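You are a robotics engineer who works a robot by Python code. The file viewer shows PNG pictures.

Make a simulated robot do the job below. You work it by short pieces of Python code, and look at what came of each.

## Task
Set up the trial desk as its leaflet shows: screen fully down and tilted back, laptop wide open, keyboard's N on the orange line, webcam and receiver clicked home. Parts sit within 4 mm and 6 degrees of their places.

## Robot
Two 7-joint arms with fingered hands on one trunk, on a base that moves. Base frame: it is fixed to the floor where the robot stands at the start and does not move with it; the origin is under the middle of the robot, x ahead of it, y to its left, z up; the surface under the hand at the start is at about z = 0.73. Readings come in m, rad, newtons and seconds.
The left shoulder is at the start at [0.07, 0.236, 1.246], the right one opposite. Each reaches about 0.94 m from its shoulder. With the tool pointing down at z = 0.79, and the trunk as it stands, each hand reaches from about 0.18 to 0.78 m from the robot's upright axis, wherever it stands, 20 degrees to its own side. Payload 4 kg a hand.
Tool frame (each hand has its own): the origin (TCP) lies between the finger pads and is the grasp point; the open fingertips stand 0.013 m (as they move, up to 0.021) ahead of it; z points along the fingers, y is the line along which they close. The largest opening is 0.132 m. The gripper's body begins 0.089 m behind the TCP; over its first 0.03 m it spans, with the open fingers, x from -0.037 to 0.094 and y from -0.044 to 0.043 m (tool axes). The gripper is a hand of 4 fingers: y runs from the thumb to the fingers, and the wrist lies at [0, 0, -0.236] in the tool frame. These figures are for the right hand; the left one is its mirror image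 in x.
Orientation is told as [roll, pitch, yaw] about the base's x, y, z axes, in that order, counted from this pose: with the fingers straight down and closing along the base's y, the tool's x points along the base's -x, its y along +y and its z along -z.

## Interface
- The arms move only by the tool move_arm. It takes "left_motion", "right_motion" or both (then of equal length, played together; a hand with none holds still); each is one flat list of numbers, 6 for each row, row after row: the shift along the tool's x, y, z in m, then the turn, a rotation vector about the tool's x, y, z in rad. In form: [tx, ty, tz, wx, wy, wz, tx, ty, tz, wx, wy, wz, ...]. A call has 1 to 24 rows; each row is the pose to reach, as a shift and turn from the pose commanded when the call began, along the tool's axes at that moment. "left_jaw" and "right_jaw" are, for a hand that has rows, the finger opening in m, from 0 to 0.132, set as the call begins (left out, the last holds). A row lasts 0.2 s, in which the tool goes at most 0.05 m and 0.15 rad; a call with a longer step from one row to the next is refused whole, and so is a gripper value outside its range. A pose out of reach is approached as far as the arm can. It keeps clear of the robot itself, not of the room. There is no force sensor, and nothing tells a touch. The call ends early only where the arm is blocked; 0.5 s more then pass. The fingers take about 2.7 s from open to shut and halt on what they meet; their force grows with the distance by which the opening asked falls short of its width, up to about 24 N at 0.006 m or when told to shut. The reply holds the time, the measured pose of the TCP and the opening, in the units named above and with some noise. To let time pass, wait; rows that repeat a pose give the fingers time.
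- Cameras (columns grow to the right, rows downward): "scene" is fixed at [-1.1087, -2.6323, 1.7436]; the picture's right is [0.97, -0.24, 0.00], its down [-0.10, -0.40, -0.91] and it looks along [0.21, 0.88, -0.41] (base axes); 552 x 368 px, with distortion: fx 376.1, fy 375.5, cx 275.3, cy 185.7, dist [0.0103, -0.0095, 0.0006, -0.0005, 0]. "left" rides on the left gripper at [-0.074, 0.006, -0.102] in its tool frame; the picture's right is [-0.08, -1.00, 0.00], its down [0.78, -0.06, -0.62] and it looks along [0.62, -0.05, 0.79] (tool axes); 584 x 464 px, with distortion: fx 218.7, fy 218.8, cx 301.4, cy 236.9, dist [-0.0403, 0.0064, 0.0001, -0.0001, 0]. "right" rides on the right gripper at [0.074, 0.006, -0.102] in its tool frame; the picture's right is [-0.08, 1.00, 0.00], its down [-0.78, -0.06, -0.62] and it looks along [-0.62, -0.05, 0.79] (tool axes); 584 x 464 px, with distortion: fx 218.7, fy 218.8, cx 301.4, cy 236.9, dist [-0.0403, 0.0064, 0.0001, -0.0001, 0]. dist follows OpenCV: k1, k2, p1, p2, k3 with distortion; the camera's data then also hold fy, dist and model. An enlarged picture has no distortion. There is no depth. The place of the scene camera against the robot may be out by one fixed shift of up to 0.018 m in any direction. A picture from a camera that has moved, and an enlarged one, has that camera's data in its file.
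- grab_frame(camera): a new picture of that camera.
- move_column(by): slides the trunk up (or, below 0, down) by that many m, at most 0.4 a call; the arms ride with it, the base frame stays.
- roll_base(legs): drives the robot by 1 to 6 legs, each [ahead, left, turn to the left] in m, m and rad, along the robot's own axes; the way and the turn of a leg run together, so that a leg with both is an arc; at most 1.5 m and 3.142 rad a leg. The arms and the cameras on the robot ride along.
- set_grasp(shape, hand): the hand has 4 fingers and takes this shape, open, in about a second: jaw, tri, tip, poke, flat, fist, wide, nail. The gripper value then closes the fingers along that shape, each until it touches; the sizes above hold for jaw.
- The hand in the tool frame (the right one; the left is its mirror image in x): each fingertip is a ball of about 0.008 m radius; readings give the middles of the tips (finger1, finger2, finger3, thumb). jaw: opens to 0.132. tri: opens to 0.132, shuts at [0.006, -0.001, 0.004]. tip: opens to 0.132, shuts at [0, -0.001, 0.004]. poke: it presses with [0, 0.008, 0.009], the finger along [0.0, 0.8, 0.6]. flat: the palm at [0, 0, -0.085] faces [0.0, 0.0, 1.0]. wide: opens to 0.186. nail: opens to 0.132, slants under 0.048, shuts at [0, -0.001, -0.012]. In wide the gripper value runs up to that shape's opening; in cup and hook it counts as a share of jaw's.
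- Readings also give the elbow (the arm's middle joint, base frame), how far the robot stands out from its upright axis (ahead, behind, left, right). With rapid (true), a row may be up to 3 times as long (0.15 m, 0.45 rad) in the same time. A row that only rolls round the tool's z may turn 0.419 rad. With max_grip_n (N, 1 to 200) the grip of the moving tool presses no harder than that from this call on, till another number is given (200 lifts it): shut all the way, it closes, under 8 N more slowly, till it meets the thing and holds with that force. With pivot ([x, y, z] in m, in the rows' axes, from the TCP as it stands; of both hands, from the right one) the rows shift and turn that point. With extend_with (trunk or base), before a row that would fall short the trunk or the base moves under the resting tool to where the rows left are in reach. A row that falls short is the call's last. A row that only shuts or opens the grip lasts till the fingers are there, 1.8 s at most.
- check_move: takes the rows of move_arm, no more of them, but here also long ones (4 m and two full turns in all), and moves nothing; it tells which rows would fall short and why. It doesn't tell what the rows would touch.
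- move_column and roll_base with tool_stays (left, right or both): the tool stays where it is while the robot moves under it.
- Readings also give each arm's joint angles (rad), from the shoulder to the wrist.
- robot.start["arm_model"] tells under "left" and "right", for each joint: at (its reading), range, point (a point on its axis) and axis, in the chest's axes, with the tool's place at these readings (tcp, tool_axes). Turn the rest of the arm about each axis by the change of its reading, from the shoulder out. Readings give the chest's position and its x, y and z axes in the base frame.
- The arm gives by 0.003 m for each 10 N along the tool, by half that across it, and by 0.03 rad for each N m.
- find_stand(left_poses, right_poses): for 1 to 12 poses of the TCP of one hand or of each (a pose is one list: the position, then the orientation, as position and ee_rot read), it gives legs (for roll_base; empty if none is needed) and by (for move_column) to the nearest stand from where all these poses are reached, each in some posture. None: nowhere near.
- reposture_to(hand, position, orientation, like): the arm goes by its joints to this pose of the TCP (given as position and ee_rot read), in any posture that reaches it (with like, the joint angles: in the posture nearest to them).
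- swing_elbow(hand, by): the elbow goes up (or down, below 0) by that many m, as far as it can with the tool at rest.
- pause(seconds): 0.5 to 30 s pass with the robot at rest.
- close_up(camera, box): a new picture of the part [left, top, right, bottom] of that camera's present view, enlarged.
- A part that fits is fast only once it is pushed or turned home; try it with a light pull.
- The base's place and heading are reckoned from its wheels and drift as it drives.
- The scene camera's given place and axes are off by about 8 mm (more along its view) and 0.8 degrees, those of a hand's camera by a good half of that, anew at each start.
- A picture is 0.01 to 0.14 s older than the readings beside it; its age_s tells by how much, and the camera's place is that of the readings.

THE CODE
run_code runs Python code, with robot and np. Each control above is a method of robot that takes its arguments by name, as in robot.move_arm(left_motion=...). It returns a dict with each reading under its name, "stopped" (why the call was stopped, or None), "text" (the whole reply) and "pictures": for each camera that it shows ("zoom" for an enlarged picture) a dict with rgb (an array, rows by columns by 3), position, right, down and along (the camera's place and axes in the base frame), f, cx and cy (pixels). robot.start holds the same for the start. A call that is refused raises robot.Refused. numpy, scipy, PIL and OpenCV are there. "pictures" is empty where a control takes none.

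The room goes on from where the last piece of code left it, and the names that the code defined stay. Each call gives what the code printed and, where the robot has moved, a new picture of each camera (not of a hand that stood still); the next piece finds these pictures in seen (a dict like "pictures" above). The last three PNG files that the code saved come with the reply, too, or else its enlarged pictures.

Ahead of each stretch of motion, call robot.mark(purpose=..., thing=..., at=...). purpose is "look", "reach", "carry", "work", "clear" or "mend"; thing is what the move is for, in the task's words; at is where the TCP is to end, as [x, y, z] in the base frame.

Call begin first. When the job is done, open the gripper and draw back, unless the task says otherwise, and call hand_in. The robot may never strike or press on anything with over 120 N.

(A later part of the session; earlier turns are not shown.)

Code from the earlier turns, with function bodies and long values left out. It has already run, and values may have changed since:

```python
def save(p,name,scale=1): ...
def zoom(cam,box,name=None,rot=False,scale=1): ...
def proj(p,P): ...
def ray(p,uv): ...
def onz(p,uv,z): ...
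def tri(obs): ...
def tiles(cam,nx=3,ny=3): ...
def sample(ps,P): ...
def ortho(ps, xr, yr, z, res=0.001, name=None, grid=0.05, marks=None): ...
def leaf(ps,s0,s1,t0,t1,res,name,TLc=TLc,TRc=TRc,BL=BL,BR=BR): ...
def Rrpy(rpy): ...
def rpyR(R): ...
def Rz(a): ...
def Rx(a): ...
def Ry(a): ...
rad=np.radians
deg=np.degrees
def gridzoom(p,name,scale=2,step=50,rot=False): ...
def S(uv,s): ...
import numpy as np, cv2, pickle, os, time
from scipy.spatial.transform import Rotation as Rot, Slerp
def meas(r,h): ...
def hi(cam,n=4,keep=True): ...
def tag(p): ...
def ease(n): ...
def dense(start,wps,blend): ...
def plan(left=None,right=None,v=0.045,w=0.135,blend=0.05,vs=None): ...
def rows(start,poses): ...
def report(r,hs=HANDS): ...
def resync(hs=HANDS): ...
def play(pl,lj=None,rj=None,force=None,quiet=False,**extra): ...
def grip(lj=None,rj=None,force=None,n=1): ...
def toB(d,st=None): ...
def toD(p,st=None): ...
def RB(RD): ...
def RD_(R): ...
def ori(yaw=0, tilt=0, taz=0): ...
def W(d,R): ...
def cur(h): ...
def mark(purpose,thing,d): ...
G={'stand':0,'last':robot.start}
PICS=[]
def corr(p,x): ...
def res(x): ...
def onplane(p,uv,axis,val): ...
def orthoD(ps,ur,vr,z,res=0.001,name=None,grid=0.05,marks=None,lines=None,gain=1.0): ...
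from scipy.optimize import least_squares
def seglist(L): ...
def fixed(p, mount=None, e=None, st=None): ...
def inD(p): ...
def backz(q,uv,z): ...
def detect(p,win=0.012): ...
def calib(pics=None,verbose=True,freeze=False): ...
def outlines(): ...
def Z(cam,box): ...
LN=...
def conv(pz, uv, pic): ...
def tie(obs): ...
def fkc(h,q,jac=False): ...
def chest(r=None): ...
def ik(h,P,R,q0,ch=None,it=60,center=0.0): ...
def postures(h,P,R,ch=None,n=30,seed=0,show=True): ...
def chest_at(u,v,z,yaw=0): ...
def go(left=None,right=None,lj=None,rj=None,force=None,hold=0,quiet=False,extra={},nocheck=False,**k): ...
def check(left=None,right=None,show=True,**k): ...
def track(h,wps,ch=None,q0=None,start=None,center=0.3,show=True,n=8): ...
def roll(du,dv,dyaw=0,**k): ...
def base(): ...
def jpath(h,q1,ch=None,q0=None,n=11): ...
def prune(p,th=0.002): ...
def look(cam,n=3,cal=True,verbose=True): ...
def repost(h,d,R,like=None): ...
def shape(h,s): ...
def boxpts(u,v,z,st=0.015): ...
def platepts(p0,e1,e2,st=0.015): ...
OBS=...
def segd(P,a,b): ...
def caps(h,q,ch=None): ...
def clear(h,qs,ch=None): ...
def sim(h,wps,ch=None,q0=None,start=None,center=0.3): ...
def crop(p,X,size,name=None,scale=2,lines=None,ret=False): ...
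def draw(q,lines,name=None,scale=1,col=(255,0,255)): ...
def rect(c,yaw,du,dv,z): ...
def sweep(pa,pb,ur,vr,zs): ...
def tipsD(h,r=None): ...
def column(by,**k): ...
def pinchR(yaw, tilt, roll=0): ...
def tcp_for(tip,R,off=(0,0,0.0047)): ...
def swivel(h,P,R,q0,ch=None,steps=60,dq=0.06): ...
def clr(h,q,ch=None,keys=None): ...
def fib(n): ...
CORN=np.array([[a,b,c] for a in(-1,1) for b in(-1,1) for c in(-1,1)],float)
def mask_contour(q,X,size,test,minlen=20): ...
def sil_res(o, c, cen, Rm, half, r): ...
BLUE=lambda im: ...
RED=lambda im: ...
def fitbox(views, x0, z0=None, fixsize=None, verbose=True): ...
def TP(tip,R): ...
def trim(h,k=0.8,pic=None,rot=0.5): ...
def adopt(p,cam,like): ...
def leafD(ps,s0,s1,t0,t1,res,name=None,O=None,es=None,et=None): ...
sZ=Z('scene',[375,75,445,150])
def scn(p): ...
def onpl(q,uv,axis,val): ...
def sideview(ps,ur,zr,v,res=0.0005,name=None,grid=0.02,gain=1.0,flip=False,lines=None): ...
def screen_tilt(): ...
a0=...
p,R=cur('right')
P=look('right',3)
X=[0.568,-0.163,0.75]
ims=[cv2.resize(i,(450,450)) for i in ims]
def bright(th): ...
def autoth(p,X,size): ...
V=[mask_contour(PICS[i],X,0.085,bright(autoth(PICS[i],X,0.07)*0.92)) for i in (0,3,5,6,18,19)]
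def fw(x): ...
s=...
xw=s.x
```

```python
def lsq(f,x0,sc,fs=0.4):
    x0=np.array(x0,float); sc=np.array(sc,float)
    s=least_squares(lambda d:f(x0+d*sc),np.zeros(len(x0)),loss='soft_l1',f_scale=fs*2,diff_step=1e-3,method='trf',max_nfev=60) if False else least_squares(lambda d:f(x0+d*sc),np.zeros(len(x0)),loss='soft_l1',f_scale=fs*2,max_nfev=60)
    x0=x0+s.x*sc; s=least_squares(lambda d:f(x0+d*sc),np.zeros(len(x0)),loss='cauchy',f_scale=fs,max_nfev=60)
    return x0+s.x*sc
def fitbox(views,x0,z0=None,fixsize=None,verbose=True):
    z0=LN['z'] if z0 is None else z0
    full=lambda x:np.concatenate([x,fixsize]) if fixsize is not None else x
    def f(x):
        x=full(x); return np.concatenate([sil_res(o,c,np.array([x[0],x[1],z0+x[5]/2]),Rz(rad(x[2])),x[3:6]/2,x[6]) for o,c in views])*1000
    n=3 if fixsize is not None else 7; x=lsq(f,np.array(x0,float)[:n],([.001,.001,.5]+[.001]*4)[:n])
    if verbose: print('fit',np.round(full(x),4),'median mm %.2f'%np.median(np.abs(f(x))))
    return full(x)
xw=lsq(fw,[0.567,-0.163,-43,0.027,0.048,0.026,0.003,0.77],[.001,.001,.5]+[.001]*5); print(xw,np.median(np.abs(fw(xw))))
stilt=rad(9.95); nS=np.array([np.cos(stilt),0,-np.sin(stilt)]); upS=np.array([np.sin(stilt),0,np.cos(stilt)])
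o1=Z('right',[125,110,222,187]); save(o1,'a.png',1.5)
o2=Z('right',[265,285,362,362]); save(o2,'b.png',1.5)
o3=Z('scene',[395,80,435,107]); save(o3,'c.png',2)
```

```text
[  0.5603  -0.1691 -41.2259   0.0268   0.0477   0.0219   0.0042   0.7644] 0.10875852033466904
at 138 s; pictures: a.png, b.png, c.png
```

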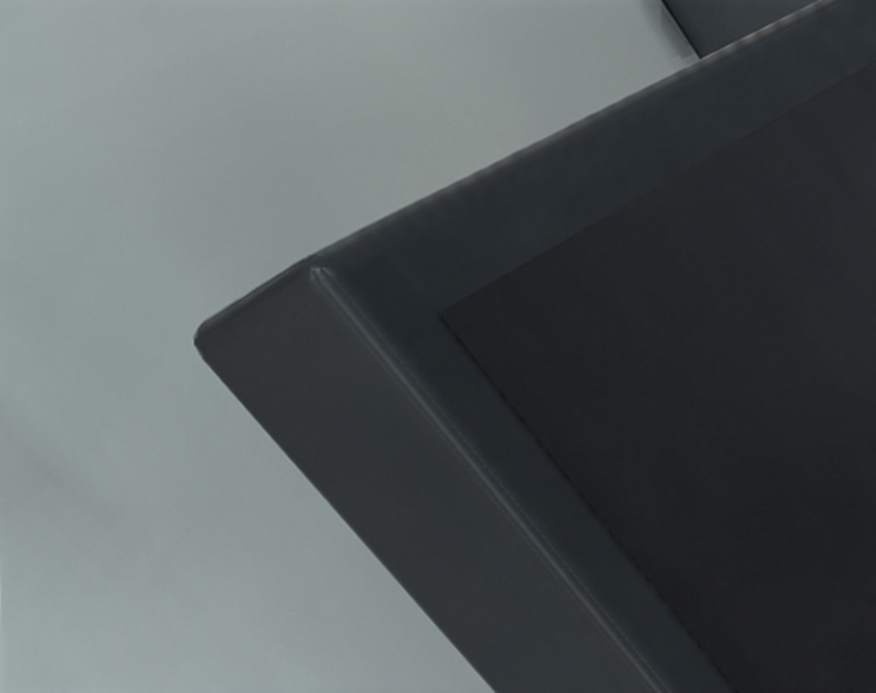

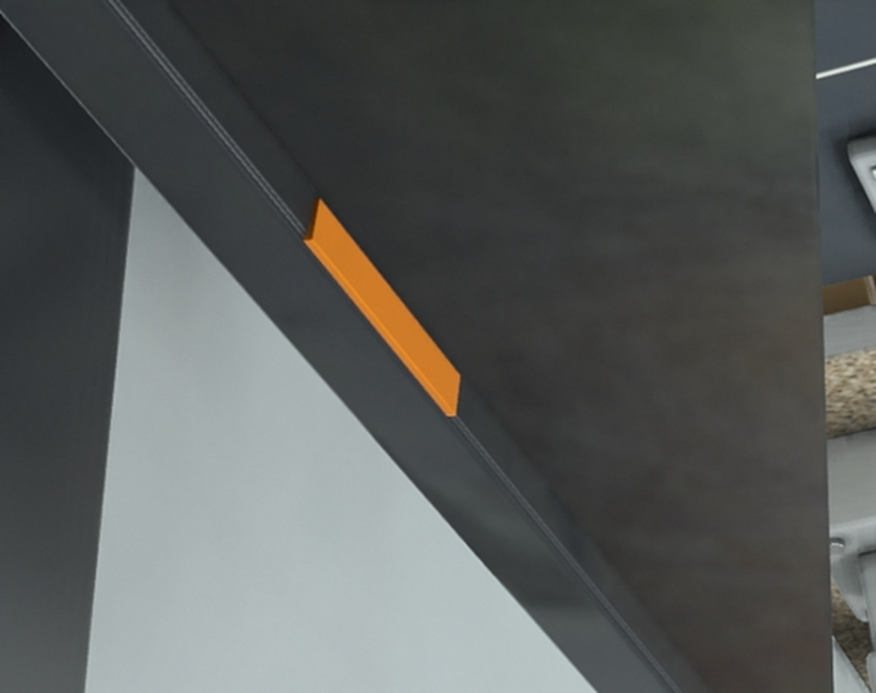

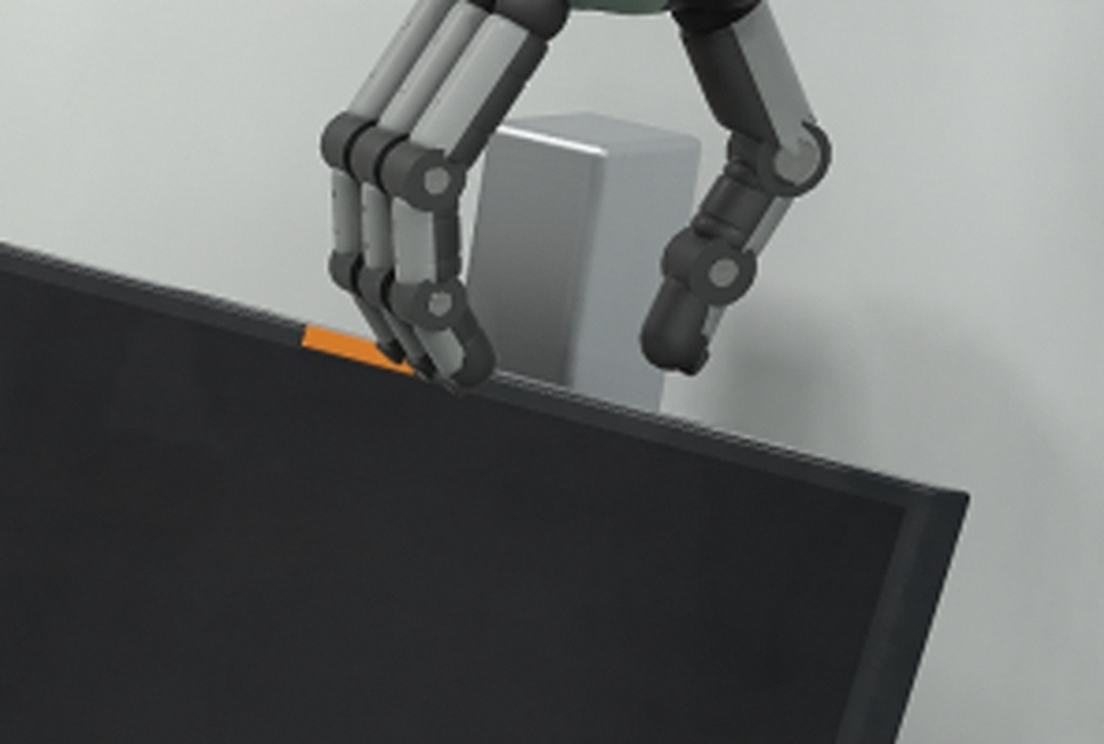

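```python
q1,q2=fixed(o1),fixed(o2); s3=scn(o3)
# top front edge: right corner and the ends of the orange mark share u and z; the mark is centred 0.225 from the corner
def fe(x):
    u,z,vc,hw,ow=x
    return np.concatenate([proj(q1,np.array([u,vc-hw,z]))-S((318,262),1.5),proj(q2,np.array([u-0.0005,vc-ow,z]))-S((306,238),1.5),proj(q2,np.array([u-0.0005,vc+ow,z]))-S((454,417),1.5),[(vc-LN['orange'])/0.0003]])
xe=lsq(fe,[0.691,1.143,0.018,0.225,0.024],[.001]*5,2); print(xe,fe(xe))
print('by scene',tri([(q1,S((194,342),1.5)),(s3,S((969,493),2))]))
print('column top',onpl(s3,S((604,152),2),0,0.748),onpl(s3,S((698,140),2),1,-0.01))
OBS['screen']=np.vstack([platepts(np.array([0.691,-0.208,1.143])+nS*d_,[0,0.452,0],-upS*0.277) for d_ in (0,0.016)])
OBS['column']=boxpts((0.748,0.795),(-0.01,0.046),(0.74,1.215))
gw=np.array([xw[0],xw[1],0.7535])
for lean in (0,6,10):
    Rw=ori(-41.2,lean,138.8); tw=tcp_for(gw,Rw)
    Lr=[W([0.56,-0.15,1.06],ori(20,5,0)),W(tw+[0,0,0.09],Rw),W(tw,Rw)]
    print('lean',lean); qq=sim('right',Lr)
    Rf=Ry(rad(9.95))@ori(180,lean,0)
    postures('right',*W([0.70,0.018,1.16],Rf),ch=(chest()[0]+[0,0,0.15],chest()[1]))
```

```text
[0.6881 1.1429 0.0179 0.2282 0.0243] [-1.3293  0.9034  2.4949 -0.9915  0.9038 -0.686   0.0064]
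by scene (array([ 0.7026, -0.2109,  1.1416]), [0.0011048158926698407, 0.0011048158926703269])
column top [ 0.748  -0.0051  1.1981] [ 0.7783 -0.01    1.2003]
lean 0
  worst 0.0000 minmargin 0.07 [ 1.44  0.81 -1.86  1.62 -1.19 -0.11  1.52] elbow [ 0.37 -0.35  1.18] j5 [ 0.57 -0.18  1.07]
  clearance {'screen': (0.039, 'hand'), 'leaflet': (0.038, 'cam'), 'desk': (0.109, 'hand')}
lean 6
  worst 0.0000 minmargin 0.07 [ 1.44  0.8  -1.87  1.52 -1.19  0.03  1.45] elbow [ 0.37 -0.34  1.18] j5 [ 0.58 -0.19  1.07]
  clearance {'screen': (0.029, 'hand'), 'leaflet': (0.045, 'cam'), 'desk': (0.108, 'hand')}
   [ 2.03 -0.02 -2.42  0.95 -1.18  0.91 -2.22] margin 0.15 elbow [ 0.43 -0.09  1.5 ] j5 [0.67 0.06 1.45]
   [ 1.99 -0.37  2.46  0.82  1.39  0.79 -0.31] margin 0.03 elbow [ 0.42 -0.01  1.48] j5 [ 0.7  -0.04  1.45]
lean 10
  worst 0.0000 minmargin 0.07 [ 1.45  0.78 -1.89  1.45 -1.19  0.13  1.4 ] elbow [ 0.38 -0.34  1.18] j5 [ 0.6  -0.2   1.07]
  clearance {'screen': (0.022, 'hand'), 'leaflet': (0.05, 'cam'), 'desk': (0.107, 'hand')}
   [ 2.03  0.07 -2.27  1.06 -1.21  0.72 -2.18] margin 0.26 elbow [ 0.43 -0.12  1.51] j5 [0.66 0.05 1.46]
at 138 s; pictures: none, as the robot has not moved
```

```python
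trim('right',pic=P)
Rw=ori(-41.2,8,138.8); gw=np.array([xw[0],xw[1],0.7578]); tw=tcp_for(gw,Rw,(0,-0.001,0.0045))
mark('reach','webcam',tw)
Lr=[W([0.55,-0.165,1.09],ori(-10,4,140)),W([0.545,-0.168,0.98],Rw),W(tw+[-0.012,0,0.075],Rw),W(tw+[0,0,0.035],Rw)]
sim('right',Lr)
r=go(right=Lr,rj=0.066); clear('right',[r['right_joint angles']])
P=look('right',3)
V=[mask_contour(P,[xw[0],xw[1],0.755],0.085,bright(autoth(P,[xw[0],xw[1],0.755],0.07)*0.92))]
x2=lsq(lambda x:fw(np.concatenate([x,xw[3:]])),xw[:3],[.001,.001,.5]); print(x2,np.median(np.abs(fw(np.concatenate([x2,xw[3:]])))))
crop(P,[xw[0],xw[1],0.755],0.12,'a.png',700);
```

```text
worst 0.0000 minmargin 0.07 [ 1.56  0.81 -1.92  1.56 -1.22  0.13  1.47] elbow [ 0.37 -0.35  1.21] j5 [ 0.59 -0.19  1.11]
  clearance {'screen': (0.032, 'hand'), 'leaflet': (0.053, 'cam')}
right t=143.2 desk=[ 0.5614 -0.1683  0.7992] err_mm=[-0.   0.4  1.9] err_mrad=[-6.  1. -0.] grip=0.0656 j=[ 1.72  0.77 -2.17  1.62 -1.07  0.22  1.56] elbow=[ 0.38 -0.34  1.24]
  clearance {'screen': (0.036, 'hand'), 'leaflet': (0.1, 'cam')}
pic 20 right n 8 ['holdu1', 'holdv0'] e [-0.2  0.   0.1  0.  -0.2 -0. ] stand [174.3  -0.4   2.8] z 0.7303
[  0.5603  -0.1691 -41.1536] 0.09746345351020454
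at 143 s; pictures: scene, right, a.png
```

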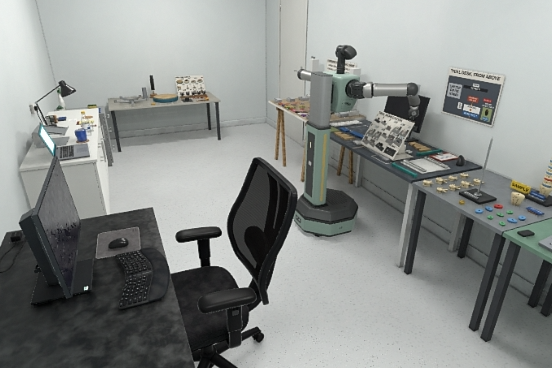

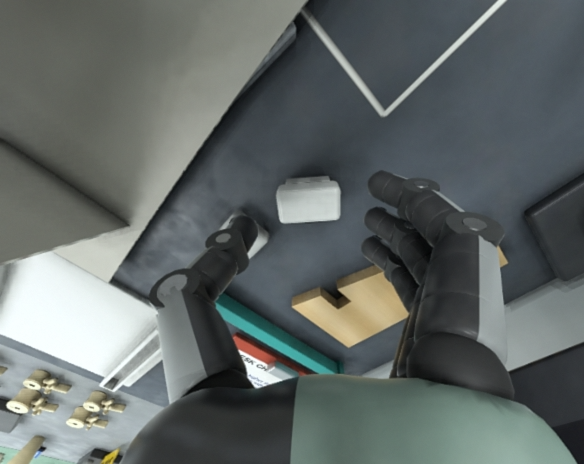

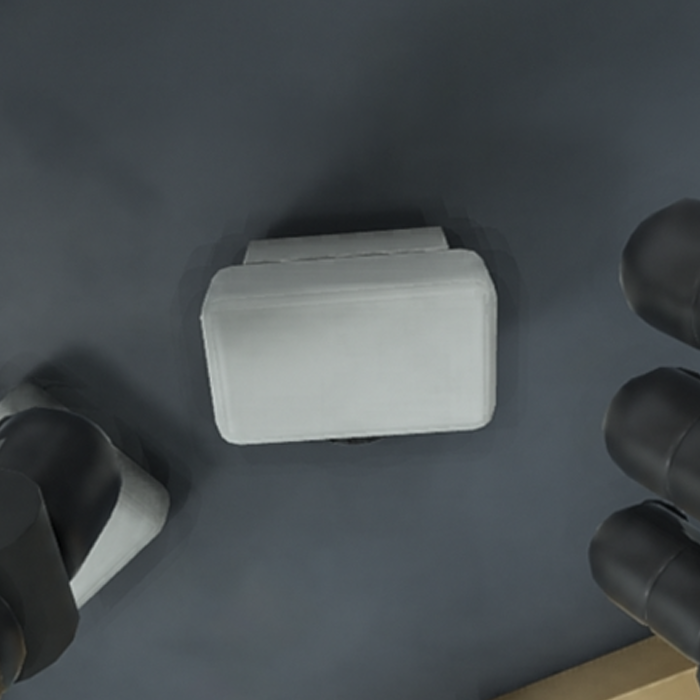

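```python
trim('right',pic=P,k=0.6)
r=go(right=[W(tw,Rw)],v=0.02,rj=0.06)
r=grip(rj=0.038); print(r['right_fingertips'])
mark('carry','webcam',[0.696,0.018,1.16])
r=go(right=[W(tw+[0,0,0.025],Rw),W(tw+[-0.015,0,0.09],Rw),W([0.545,-0.168,0.98],Rw)],vs=[0.015,0.04,0.045]); print(r['right_fingertips'])
def inhand(h,pic,X): # desk point -> tool frame, using the picture's own pose
    q=fixed(pic); raw=pic['raw']; p,R=pic['tcp']; Cr=np.stack([raw['right'],raw['down'],raw['along']],1)
    return X
o=Z('right',[230,130,390,257]); save(o,'a.png',1.4)
```

```text
right t=144.0 desk=[ 0.5615 -0.1681  0.7637] err_mm=[0.  0.6 1.4] err_mrad=[ 2.  0. -2.] grip=0.0593 j=[ 1.64  0.74 -2.18  1.56 -1.01  0.2   1.54] elbow=[ 0.39 -0.33  1.22]
right t=145.3 desk=[ 0.5612 -0.1683  0.7639] err_mm=[-0.3  0.3  1.6] err_mrad=[ 1. -2. -2.] grip=0.0364 j=[ 1.64  0.74 -2.18  1.56 -1.01  0.2   1.54] elbow=[ 0.39 -0.33  1.22]
[[0.0227, 0.018, 0.0025], [0.0002, 0.035, 0.0059], [-0.0225, 0.0177, 0.0026], [-0.0001, -0.0253, 0.0014]]
right t=147.6 desk=[ 0.5448 -0.1671  0.9813] err_mm=[-0.4  0.9  1.3] err_mrad=[ 1. -2. -2.] grip=0.0401 j=[ 2.12  0.84 -2.13  1.8  -1.34  0.45  1.62] elbow=[ 0.34 -0.36  1.34]
[[0.0232, 0.025, 0.0043], [-0.0001, 0.0311, 0.0062], [-0.0233, 0.0258, 0.0052], [0.0003, -0.0314, 0.0038]]
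at 148 s; pictures: scene, right, a.png
```

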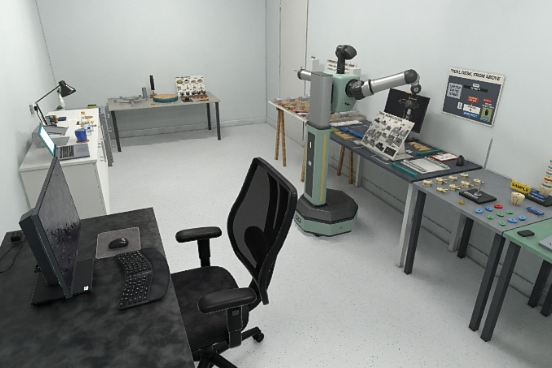

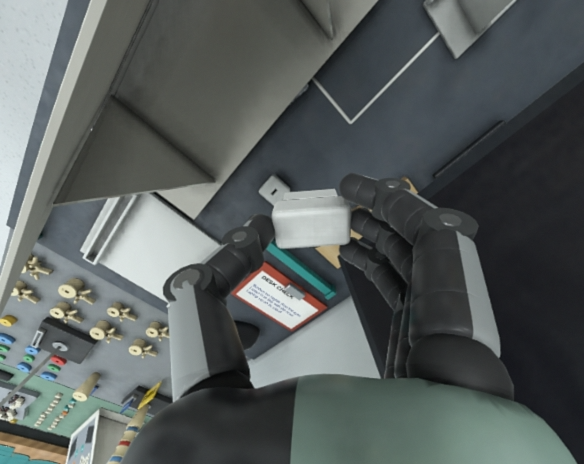

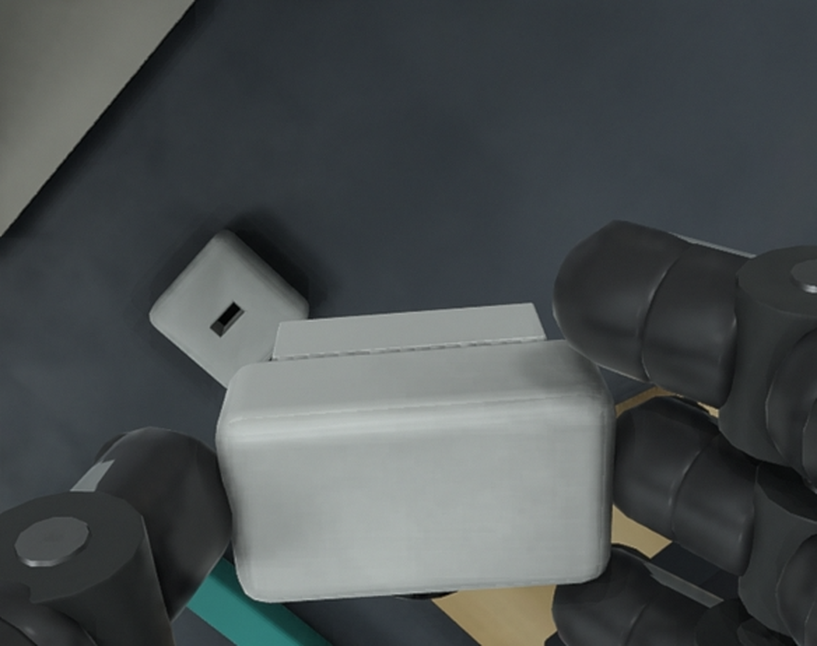

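```python
def T4(R,p): M=np.eye(4); M[:3,:3]=R; M[:3,3]=p; return M
def TW(M): return W(M[:3,3],M[:3,:3])
def Tcmd(h): p,R=cur(h); return T4(R,p)
def Tmeas(h,pic=None):
    p,R=meas(G['last'],h); p=toD(p); R=RD_(R)
    if pic is not None and 'e' in pic: p=p+pic['e'][3:]; R=Rot.from_rotvec(pic['e'][:3]).as_matrix()@R
    return T4(R,p)
Hw=np.linalg.inv(T4(Rw,tw+[0,0,0.0015]))@T4(Rz(rad(-41.2)),[xw[0],xw[1],0.7425])   # webcam in the tool frame
Seat=T4(Ry(stilt)@Rz(np.pi),[0.6957,0.018,1.1415])
def above(T,d,ax=None): M=T.copy(); M[:3,3]+=(T[:3,2] if ax is None else np.array(ax))*d; return M
column(0.17)
Tp=above(Seat,0.032)@np.linalg.inv(Hw); print(Tp)
Lr=[W([0.56,-0.14,1.19],Rz(rad(60))@Rw),W([0.61,-0.07,1.215],Rz(rad(140))@Rw),W([0.68,0.005,1.21],Ry(stilt*0.7)@Rz(rad(210))@Rw),TW(Tp)]
sim('right',Lr)
r=go(right=Lr,w=0.145); clear('right',[r['right_joint angles']]); print(r['right_fingertips'])
P=look('right',3)
o=Z('right',[200,90,420,265]); save(o,'a.png',1.6)
sZ=Z('scene',[395,75,425,100]); save(sZ,'b.png',2)
```

```text
left t=150.2 desk=[0.3423 0.6506 1.0121] err_mm=[ 1.8  1.2 -2.9] err_mrad=[-1.  2.  0.] grip=0.0330 j=[ 1.4   1.78 -1.66  2.04 -1.33 -0.08 -1.32] elbow=[0.07 0.7  1.4 ]
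right t=150.2 desk=[ 0.5463 -0.1681  1.1497] err_mm=[ 1.3  0.2 -0.3] err_mrad=[ 2.  0. -2.] grip=0.0392 j=[ 2.12  0.84 -2.14  1.8  -1.34  0.45  1.62] elbow=[ 0.34 -0.36  1.51]
chest z 1.3932
[[ 0.9994 -0.     -0.034   0.7043]
 [-0.     -1.      0.      0.017 ]
 [-0.034  -0.     -0.9994  1.1941]
 [ 0.      0.      0.      1.    ]]
  worst 0.0000 minmargin 0.12 [ 2.05  0.01 -2.37  0.98 -1.19  0.86 -2.21] elbow [ 0.43 -0.1   1.53] j5 [0.67 0.05 1.48]
  clearance {'column': (0.057, 'cam'), 'wall': (0.029, 'cam')}
right hand would fall short: row 12, 13, 14, 15 (row 12: joint 5, 7 at its end (1 is at the shoulder); short by 0.007 m and 1.78 rad; another posture of the arm reaches the last pose; with extend_with the robot looks for a place from which the rows are in reach)
right fingertips at the last pose, as now bent (base frame): [[0.716, 0.123, 1.191], [0.695, 0.111, 1.19], [0.671, 0.114, 1.193], [0.684, 0.171, 1.192]]
Traceback (most recent call last):
  File "code65", line 16, in <module>
    r=go(right=Lr,w=0.145); clear('right',[r['right_joint angles']]); print(r['right_fingertips'])
RuntimeError: not in reach; nothing moved
at 150 s; pictures: scene, right, left
```

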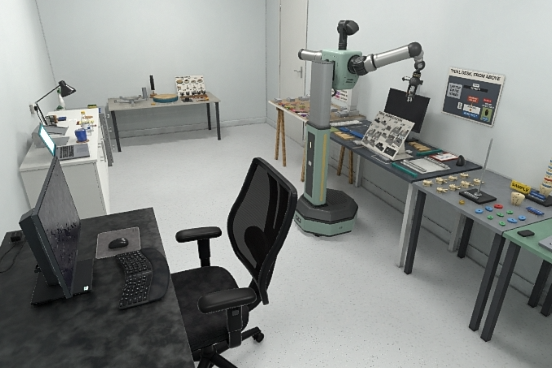

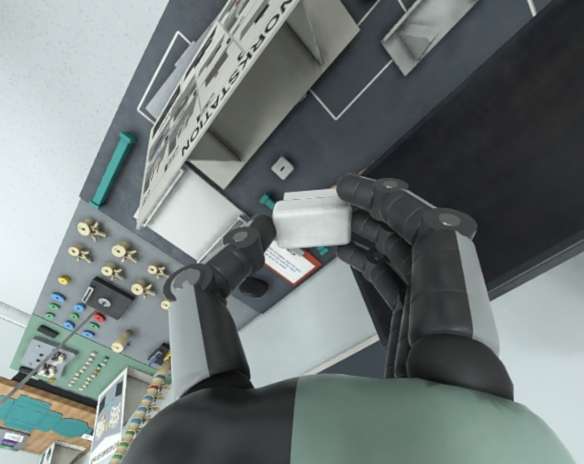

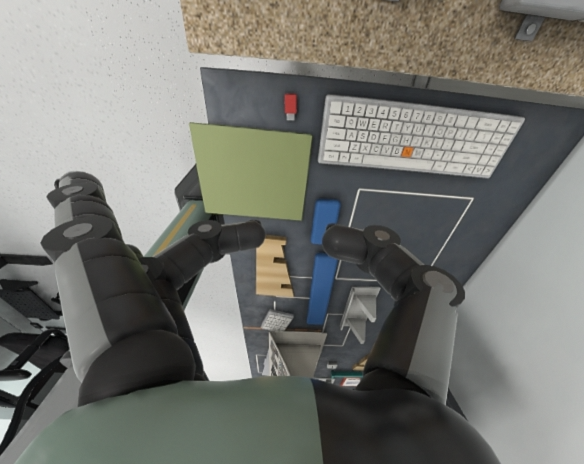

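```python
def rows(start,poses):
    p0,Rs=start; o=[]; prev=np.zeros(3)
    for p,R in poses:
        rv=Rot.from_matrix(Rs.T@R).as_rotvec(); a=np.linalg.norm(rv)
        if a>1.5:
            alt=rv*(a-2*np.pi)/a
            if np.linalg.norm(alt-prev)<np.linalg.norm(rv-prev): rv=alt
        prev=rv; o+=list(Rs.T@(p-p0))+list(rv)
    return [float(x) for x in o]
r=go(right=Lr,w=0.145); clear('right',[r['right_joint angles']]); print(r['right_fingertips'])
P=look('right',3)
o=Z('right',[200,90,420,265]); save(o,'a.png',1.6)
sZ=Z('scene',[395,75,425,100]); save(sZ,'b.png',2)
```

```text
right t=157.9 desk=[0.7045 0.0178 1.1975] err_mm=[0.1 0.8 3.4] err_mrad=[-1. -4.  4.] grip=0.0383 j=[ 2.09  0.02 -2.4   1.04 -1.14  0.87 -2.16] elbow=[ 0.43 -0.1   1.55]
  clearance {'column': (0.064, 'cam'), 'wall': (0.033, 'cam')}
[[0.0228, 0.0241, 0.0052], [-0.0001, 0.0311, 0.0062], [-0.0224, 0.0244, 0.0048], [-0.0001, -0.0295, 0.0043]]
pic 21 right n 24 ['numv1', 'standu1', 'standv0', 'standv1'] e [ 0.2  1.5  1.3 -0.7 -0.5  0.3] stand [174.7  -0.2   3. ] z 0.7302
at 158 s; pictures: scene, right, a.png, b.png
```

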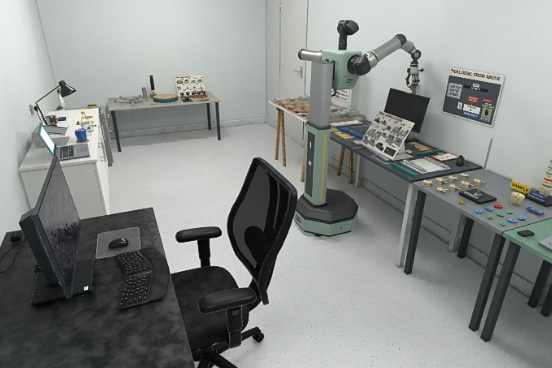

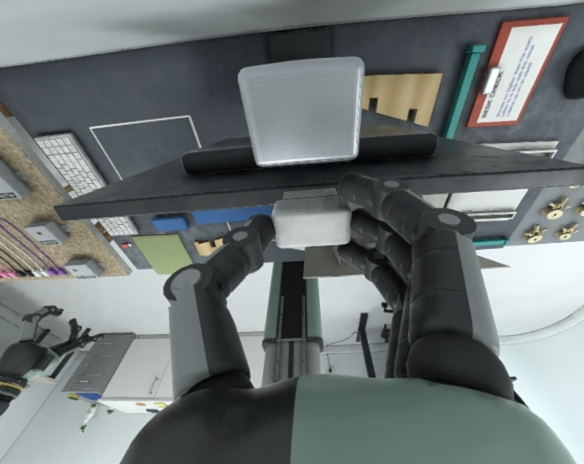

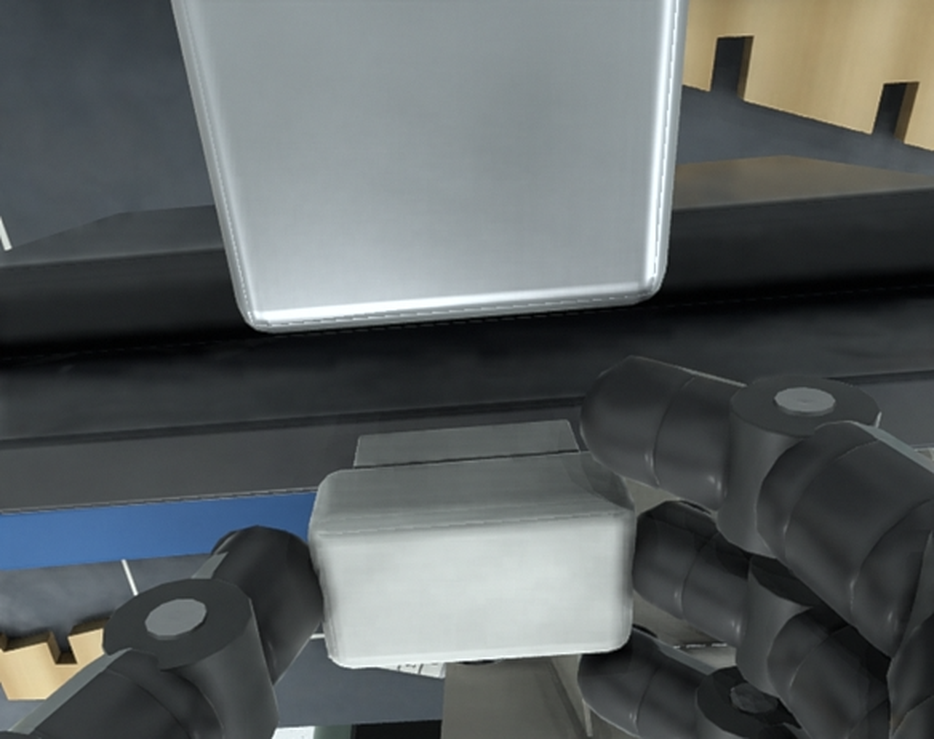

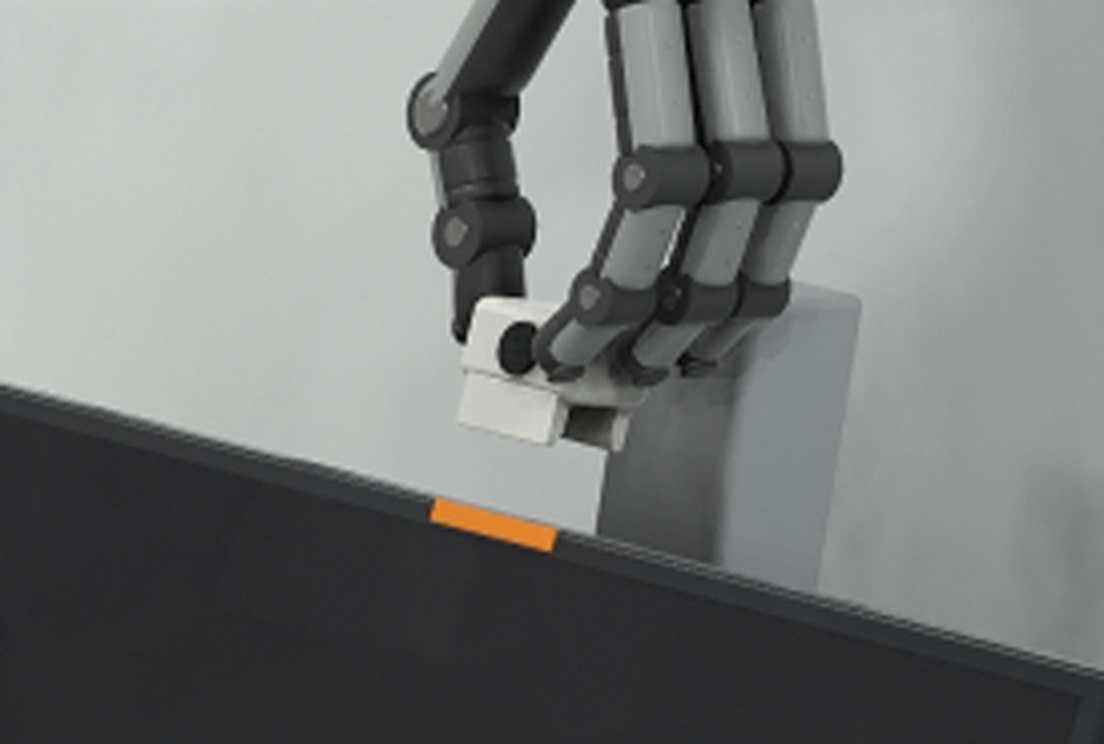

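```python
def boxlines(T,c,size):
    V_=np.array(c)+CORN*np.array(size)/2; V_=V_@T[:3,:3].T+T[:3,3]
    return [[V_[i],V_[j]] for i in range(8) for j in range(i) if np.abs(CORN[i]-CORN[j]).sum()==2]
Tw=Tmeas('right',P)@Hw
print('webcam in seat frame',(np.linalg.inv(Seat)@Tw)[:3,3],deg(Rot.from_matrix((np.linalg.inv(Seat)@Tw)[:3,:3]).as_rotvec()))
q=fixed(o)
# in-hand fit of the body silhouette and the rear leg
def fin(x):
    M=Tw@T4(Rot.from_rotvec(x[3:]).as_matrix(),x[:3]); return M
ls=boxlines(Tw,[0,0,0.011],[0.0268,0.0477,0.022])+boxlines(Tw,[-0.0113,0,-0.006],[0.004,0.038,0.012])+boxlines(Seat,[0,0,-0.0001],[0.0155,0.456,0.0002])
draw(q,ls,'a.png',2.2)
draw(scn(sZ),ls+boxlines(Seat,[0.008,0,-0.004],[0.001,0.0486,0.008]),'b.png',2)
draw(P,boxlines(Seat,[0,0,-0.0001],[0.0155,0.456,0.0002]),'c.png',0.8);
```

```text
webcam in seat frame [0.0012 0.0002 0.0356] [0.1555 0.1476 0.2778]
at 158 s; pictures: a.png, b.png, c.png
```

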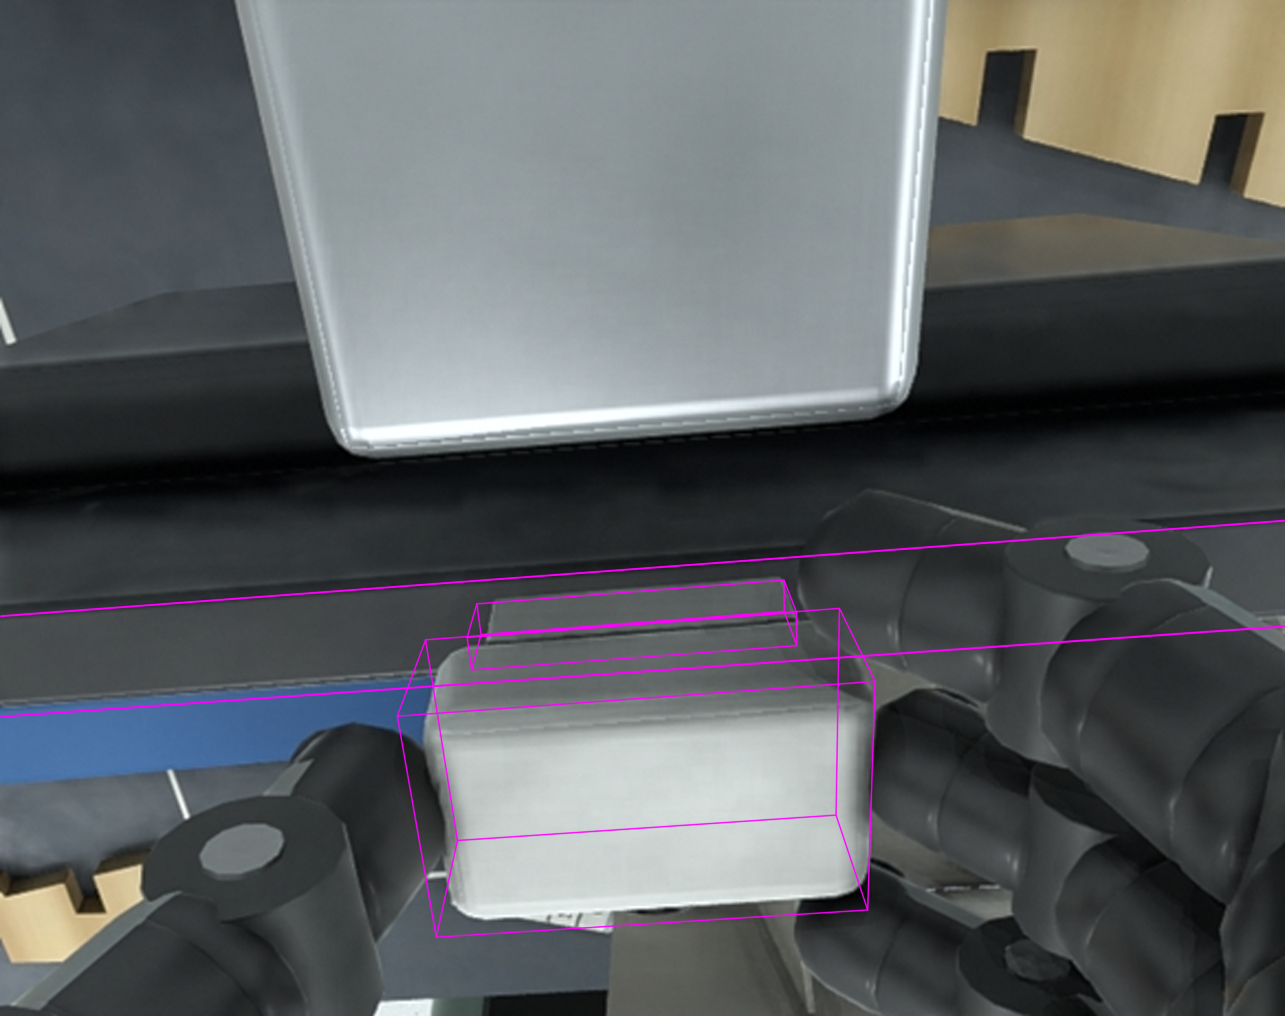

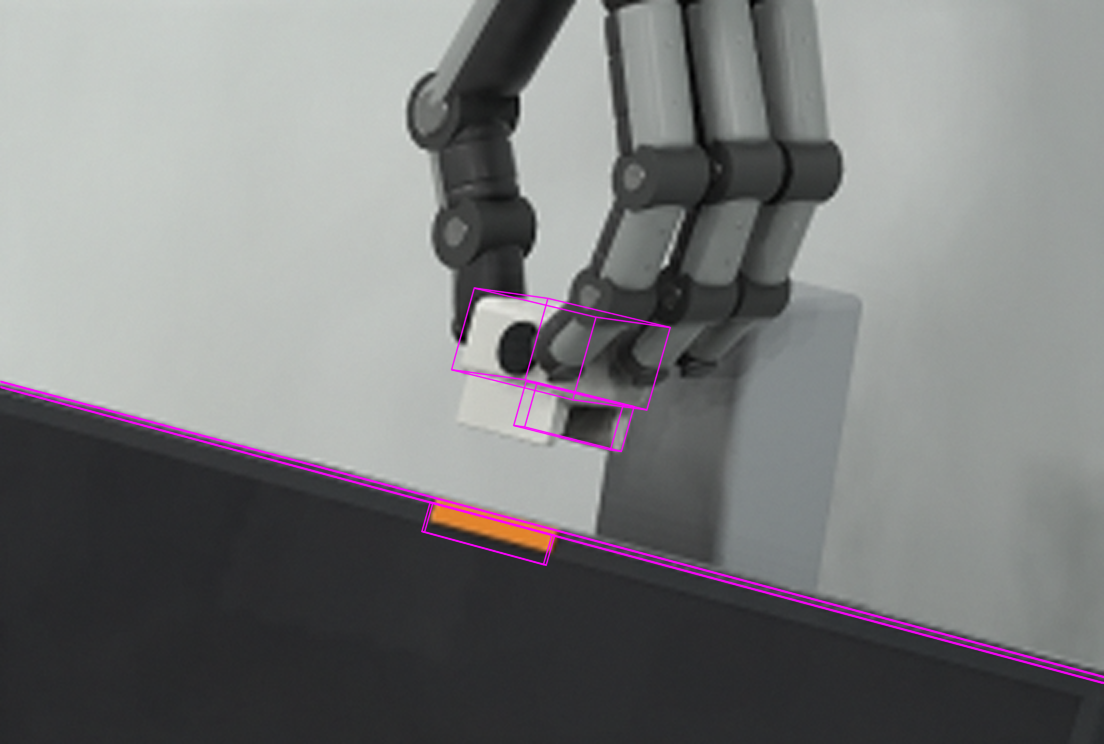

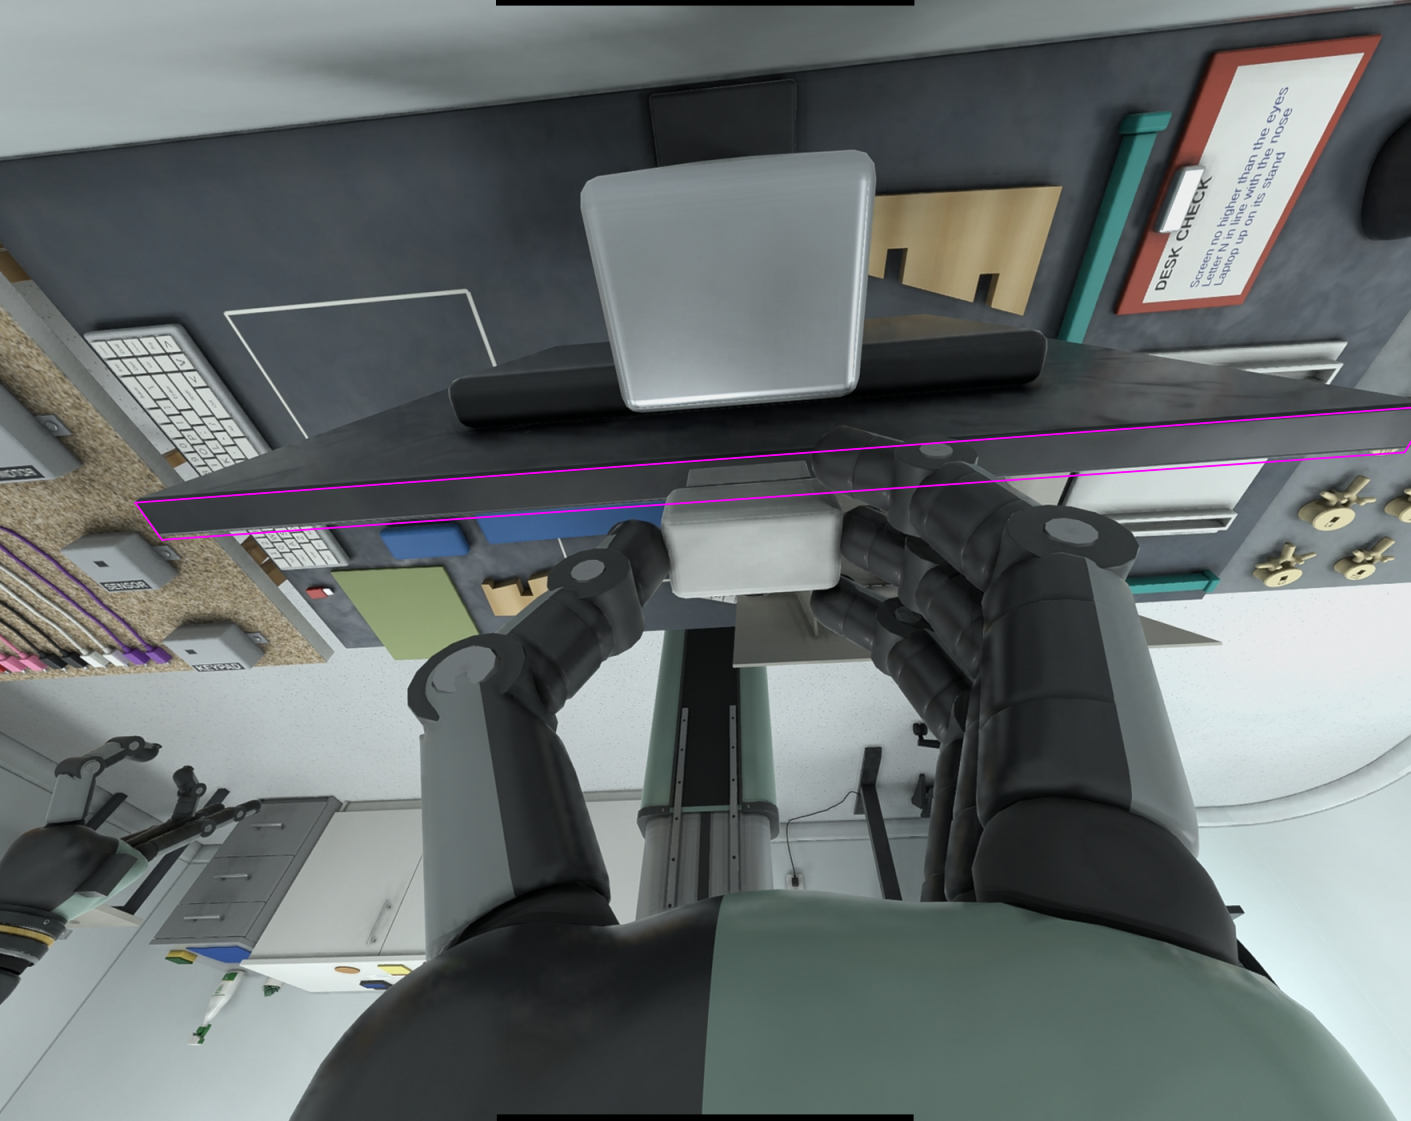

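```python
Seat=T4(Ry(stilt)@Rz(np.pi),[0.6969,0.018,1.1408]); Hw=Hw@T4(np.eye(3),[0.0002,0.0009,0])
def servo(h,Tobj_now,Tobj_goal):  # move the commanded pose so that the object goes from where it is measured to the goal
    return Tobj_goal@np.linalg.inv(Tobj_now)@Tcmd(h)
r=go(right=[TW(servo('right',Tmeas('right',P)@Hw,above(Seat,0.0145)))],v=0.012)
P=look('right',3)
o=Z('right',[230,120,390,247])
Tw=Tmeas('right',P)@Hw
print('webcam in seat frame',(np.linalg.inv(Seat)@Tw)[:3,3],deg(Rot.from_matrix((np.linalg.inv(Seat)@Tw)[:3,:3]).as_rotvec()))
ls=boxlines(Tw,[-0.0113,0,-0.006],[0.004,0.038,0.012])+boxlines(Seat,[0,0,-0.0001],[0.0155,0.456,0.0002])
draw(fixed(o),ls,'a.png',1.8)
sZ=Z('scene',[400,82,420,98]); save(sZ,'b.png',1.6)
```

```text
right t=158.8 desk=[0.7016 0.0182 1.1742] err_mm=[-1.6  0.4  1.8] err_mrad=[-0.  1.  3.] grip=0.0386 j=[ 2.05  0.03 -2.38  1.06 -1.11  0.83 -2.13] elbow=[ 0.43 -0.11  1.53]
pic 22 right n 22 ['kb', 'numv1', 'standu1', 'standv1'] e [ 0.9 -1.   0.   0.3  0.1  0.1] stand [174.6  -0.2   3. ] z 0.7302
webcam in seat frame [ 0.0005 -0.0006  0.0126] [-0.1951 -0.1681 -0.1452]
at 159 s; pictures: scene, right, a.png, b.png
```

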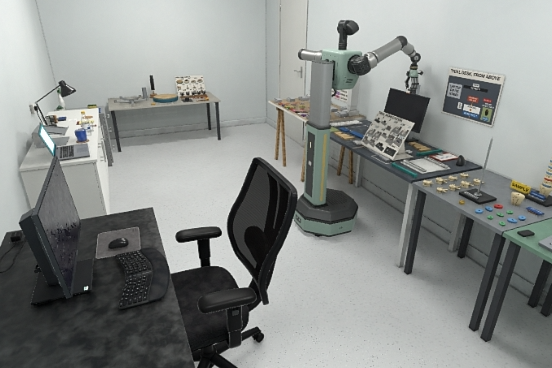

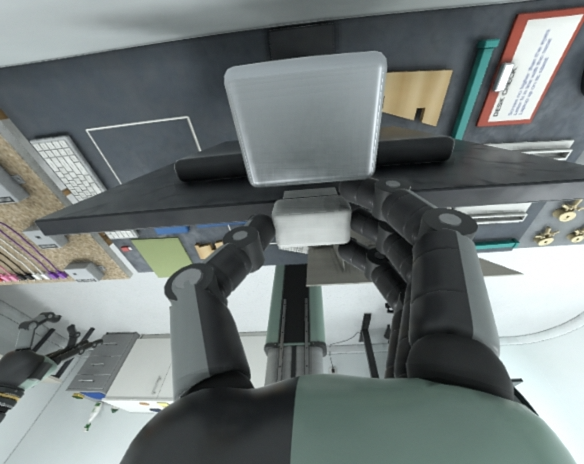

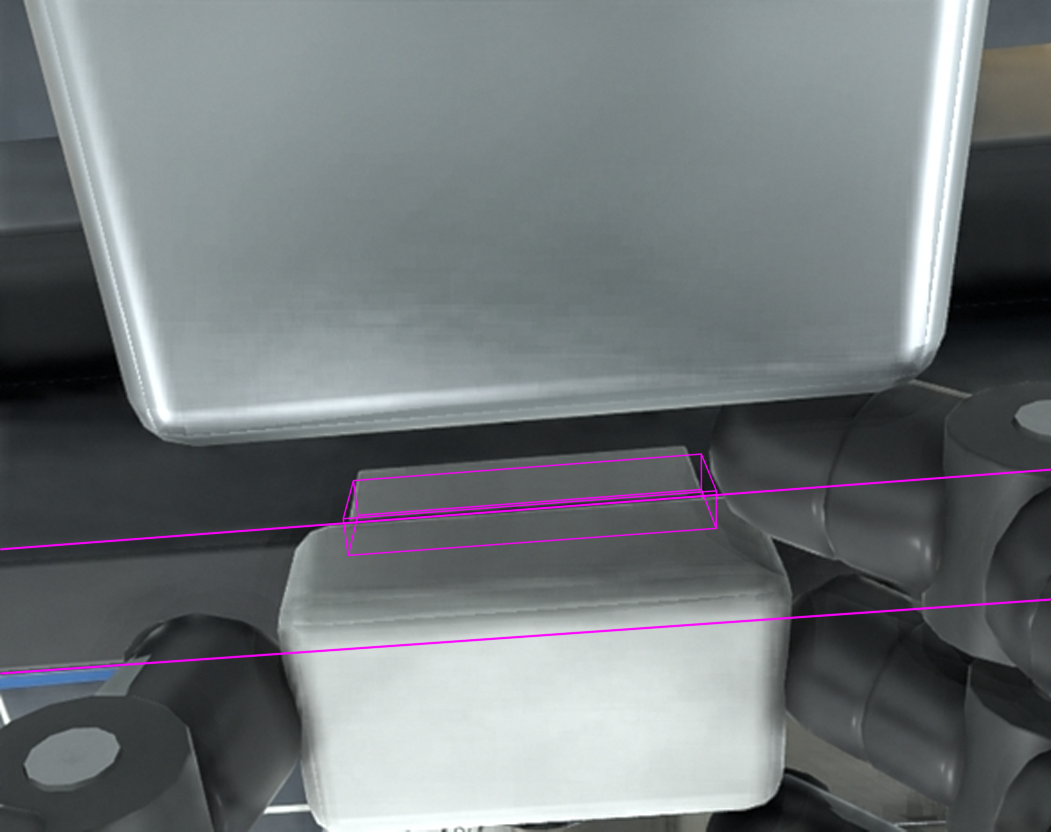

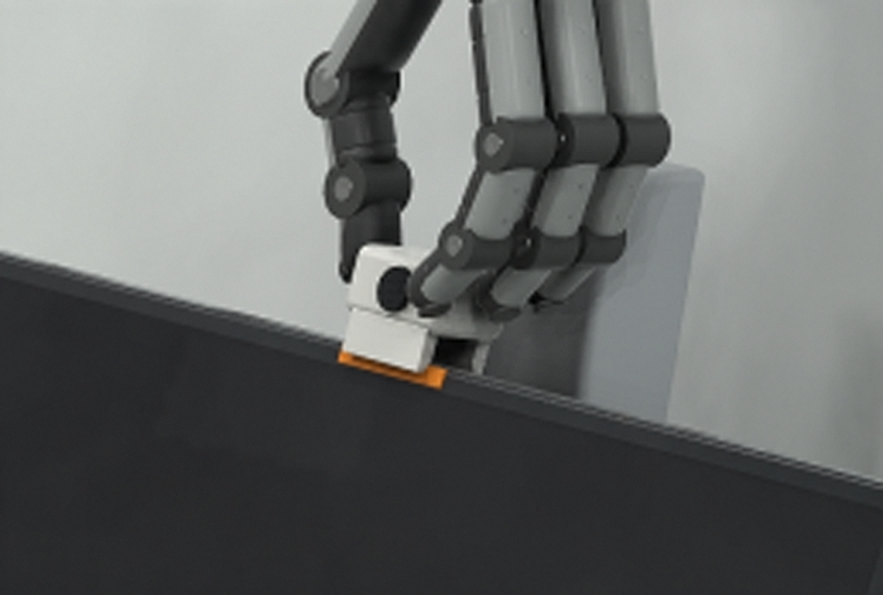

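```python
mark('work','webcam',[0.70,0.018,1.158])
T0=Tcmd('right'); dn=-Seat[:3,2]
def shift(T,d): M=T.copy(); M[:3,3]+=np.array(d); return M
r=go(right=[TW(shift(T0,dn*0.0126+[0.0003,-0.0003,0]))],v=0.005,rj=0.034); print(r['right_fingertips'])
print('in seat frame',(np.linalg.inv(Seat)@Tmeas('right')@Hw)[:3,3])
r=go(right=[TW(shift(T0,dn*0.0186+[0.0003,-0.0003,0]))],v=0.004,hold=1); print(r['right_fingertips'])
print('in seat frame',(np.linalg.inv(Seat)@Tmeas('right')@Hw)[:3,3])
o=Z('right',[230,120,390,247]); save(o,'a.png',1.5)
sZ=Z('scene',[400,82,420,98]); save(sZ,'b.png',1.6)
```

```text
right t=159.9 desk=[0.7013 0.0178 1.1638] err_mm=[-0.   0.4  3.9] err_mrad=[-1. -1.  3.] grip=0.0360 j=[ 2.04  0.04 -2.37  1.07 -1.1   0.8  -2.12] elbow=[ 0.44 -0.11  1.53]
[[0.0225, 0.018, 0.0039], [0.0001, 0.0353, 0.0061], [-0.0221, 0.0189, 0.0031], [-0.0001, -0.0265, 0.0029]]
in seat frame [-0.0007  0.0001  0.0022]
right t=161.0 desk=[0.7011 0.0182 1.1605] err_mm=[0.7 1.  6.5] err_mrad=[-3. -6.  3.] grip=0.0360 j=[ 2.02  0.04 -2.34  1.05 -1.14  0.77 -2.15] elbow=[ 0.44 -0.11  1.52]
[[0.0228, 0.0195, 0.0037], [0.0009, 0.0339, 0.0048], [-0.0232, 0.0204, 0.0045], [-0.0001, -0.0265, 0.0029]]
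in seat frame [-0.0012 -0.0003 -0.0011]
at 161 s; pictures: scene, right, a.png, b.png
```

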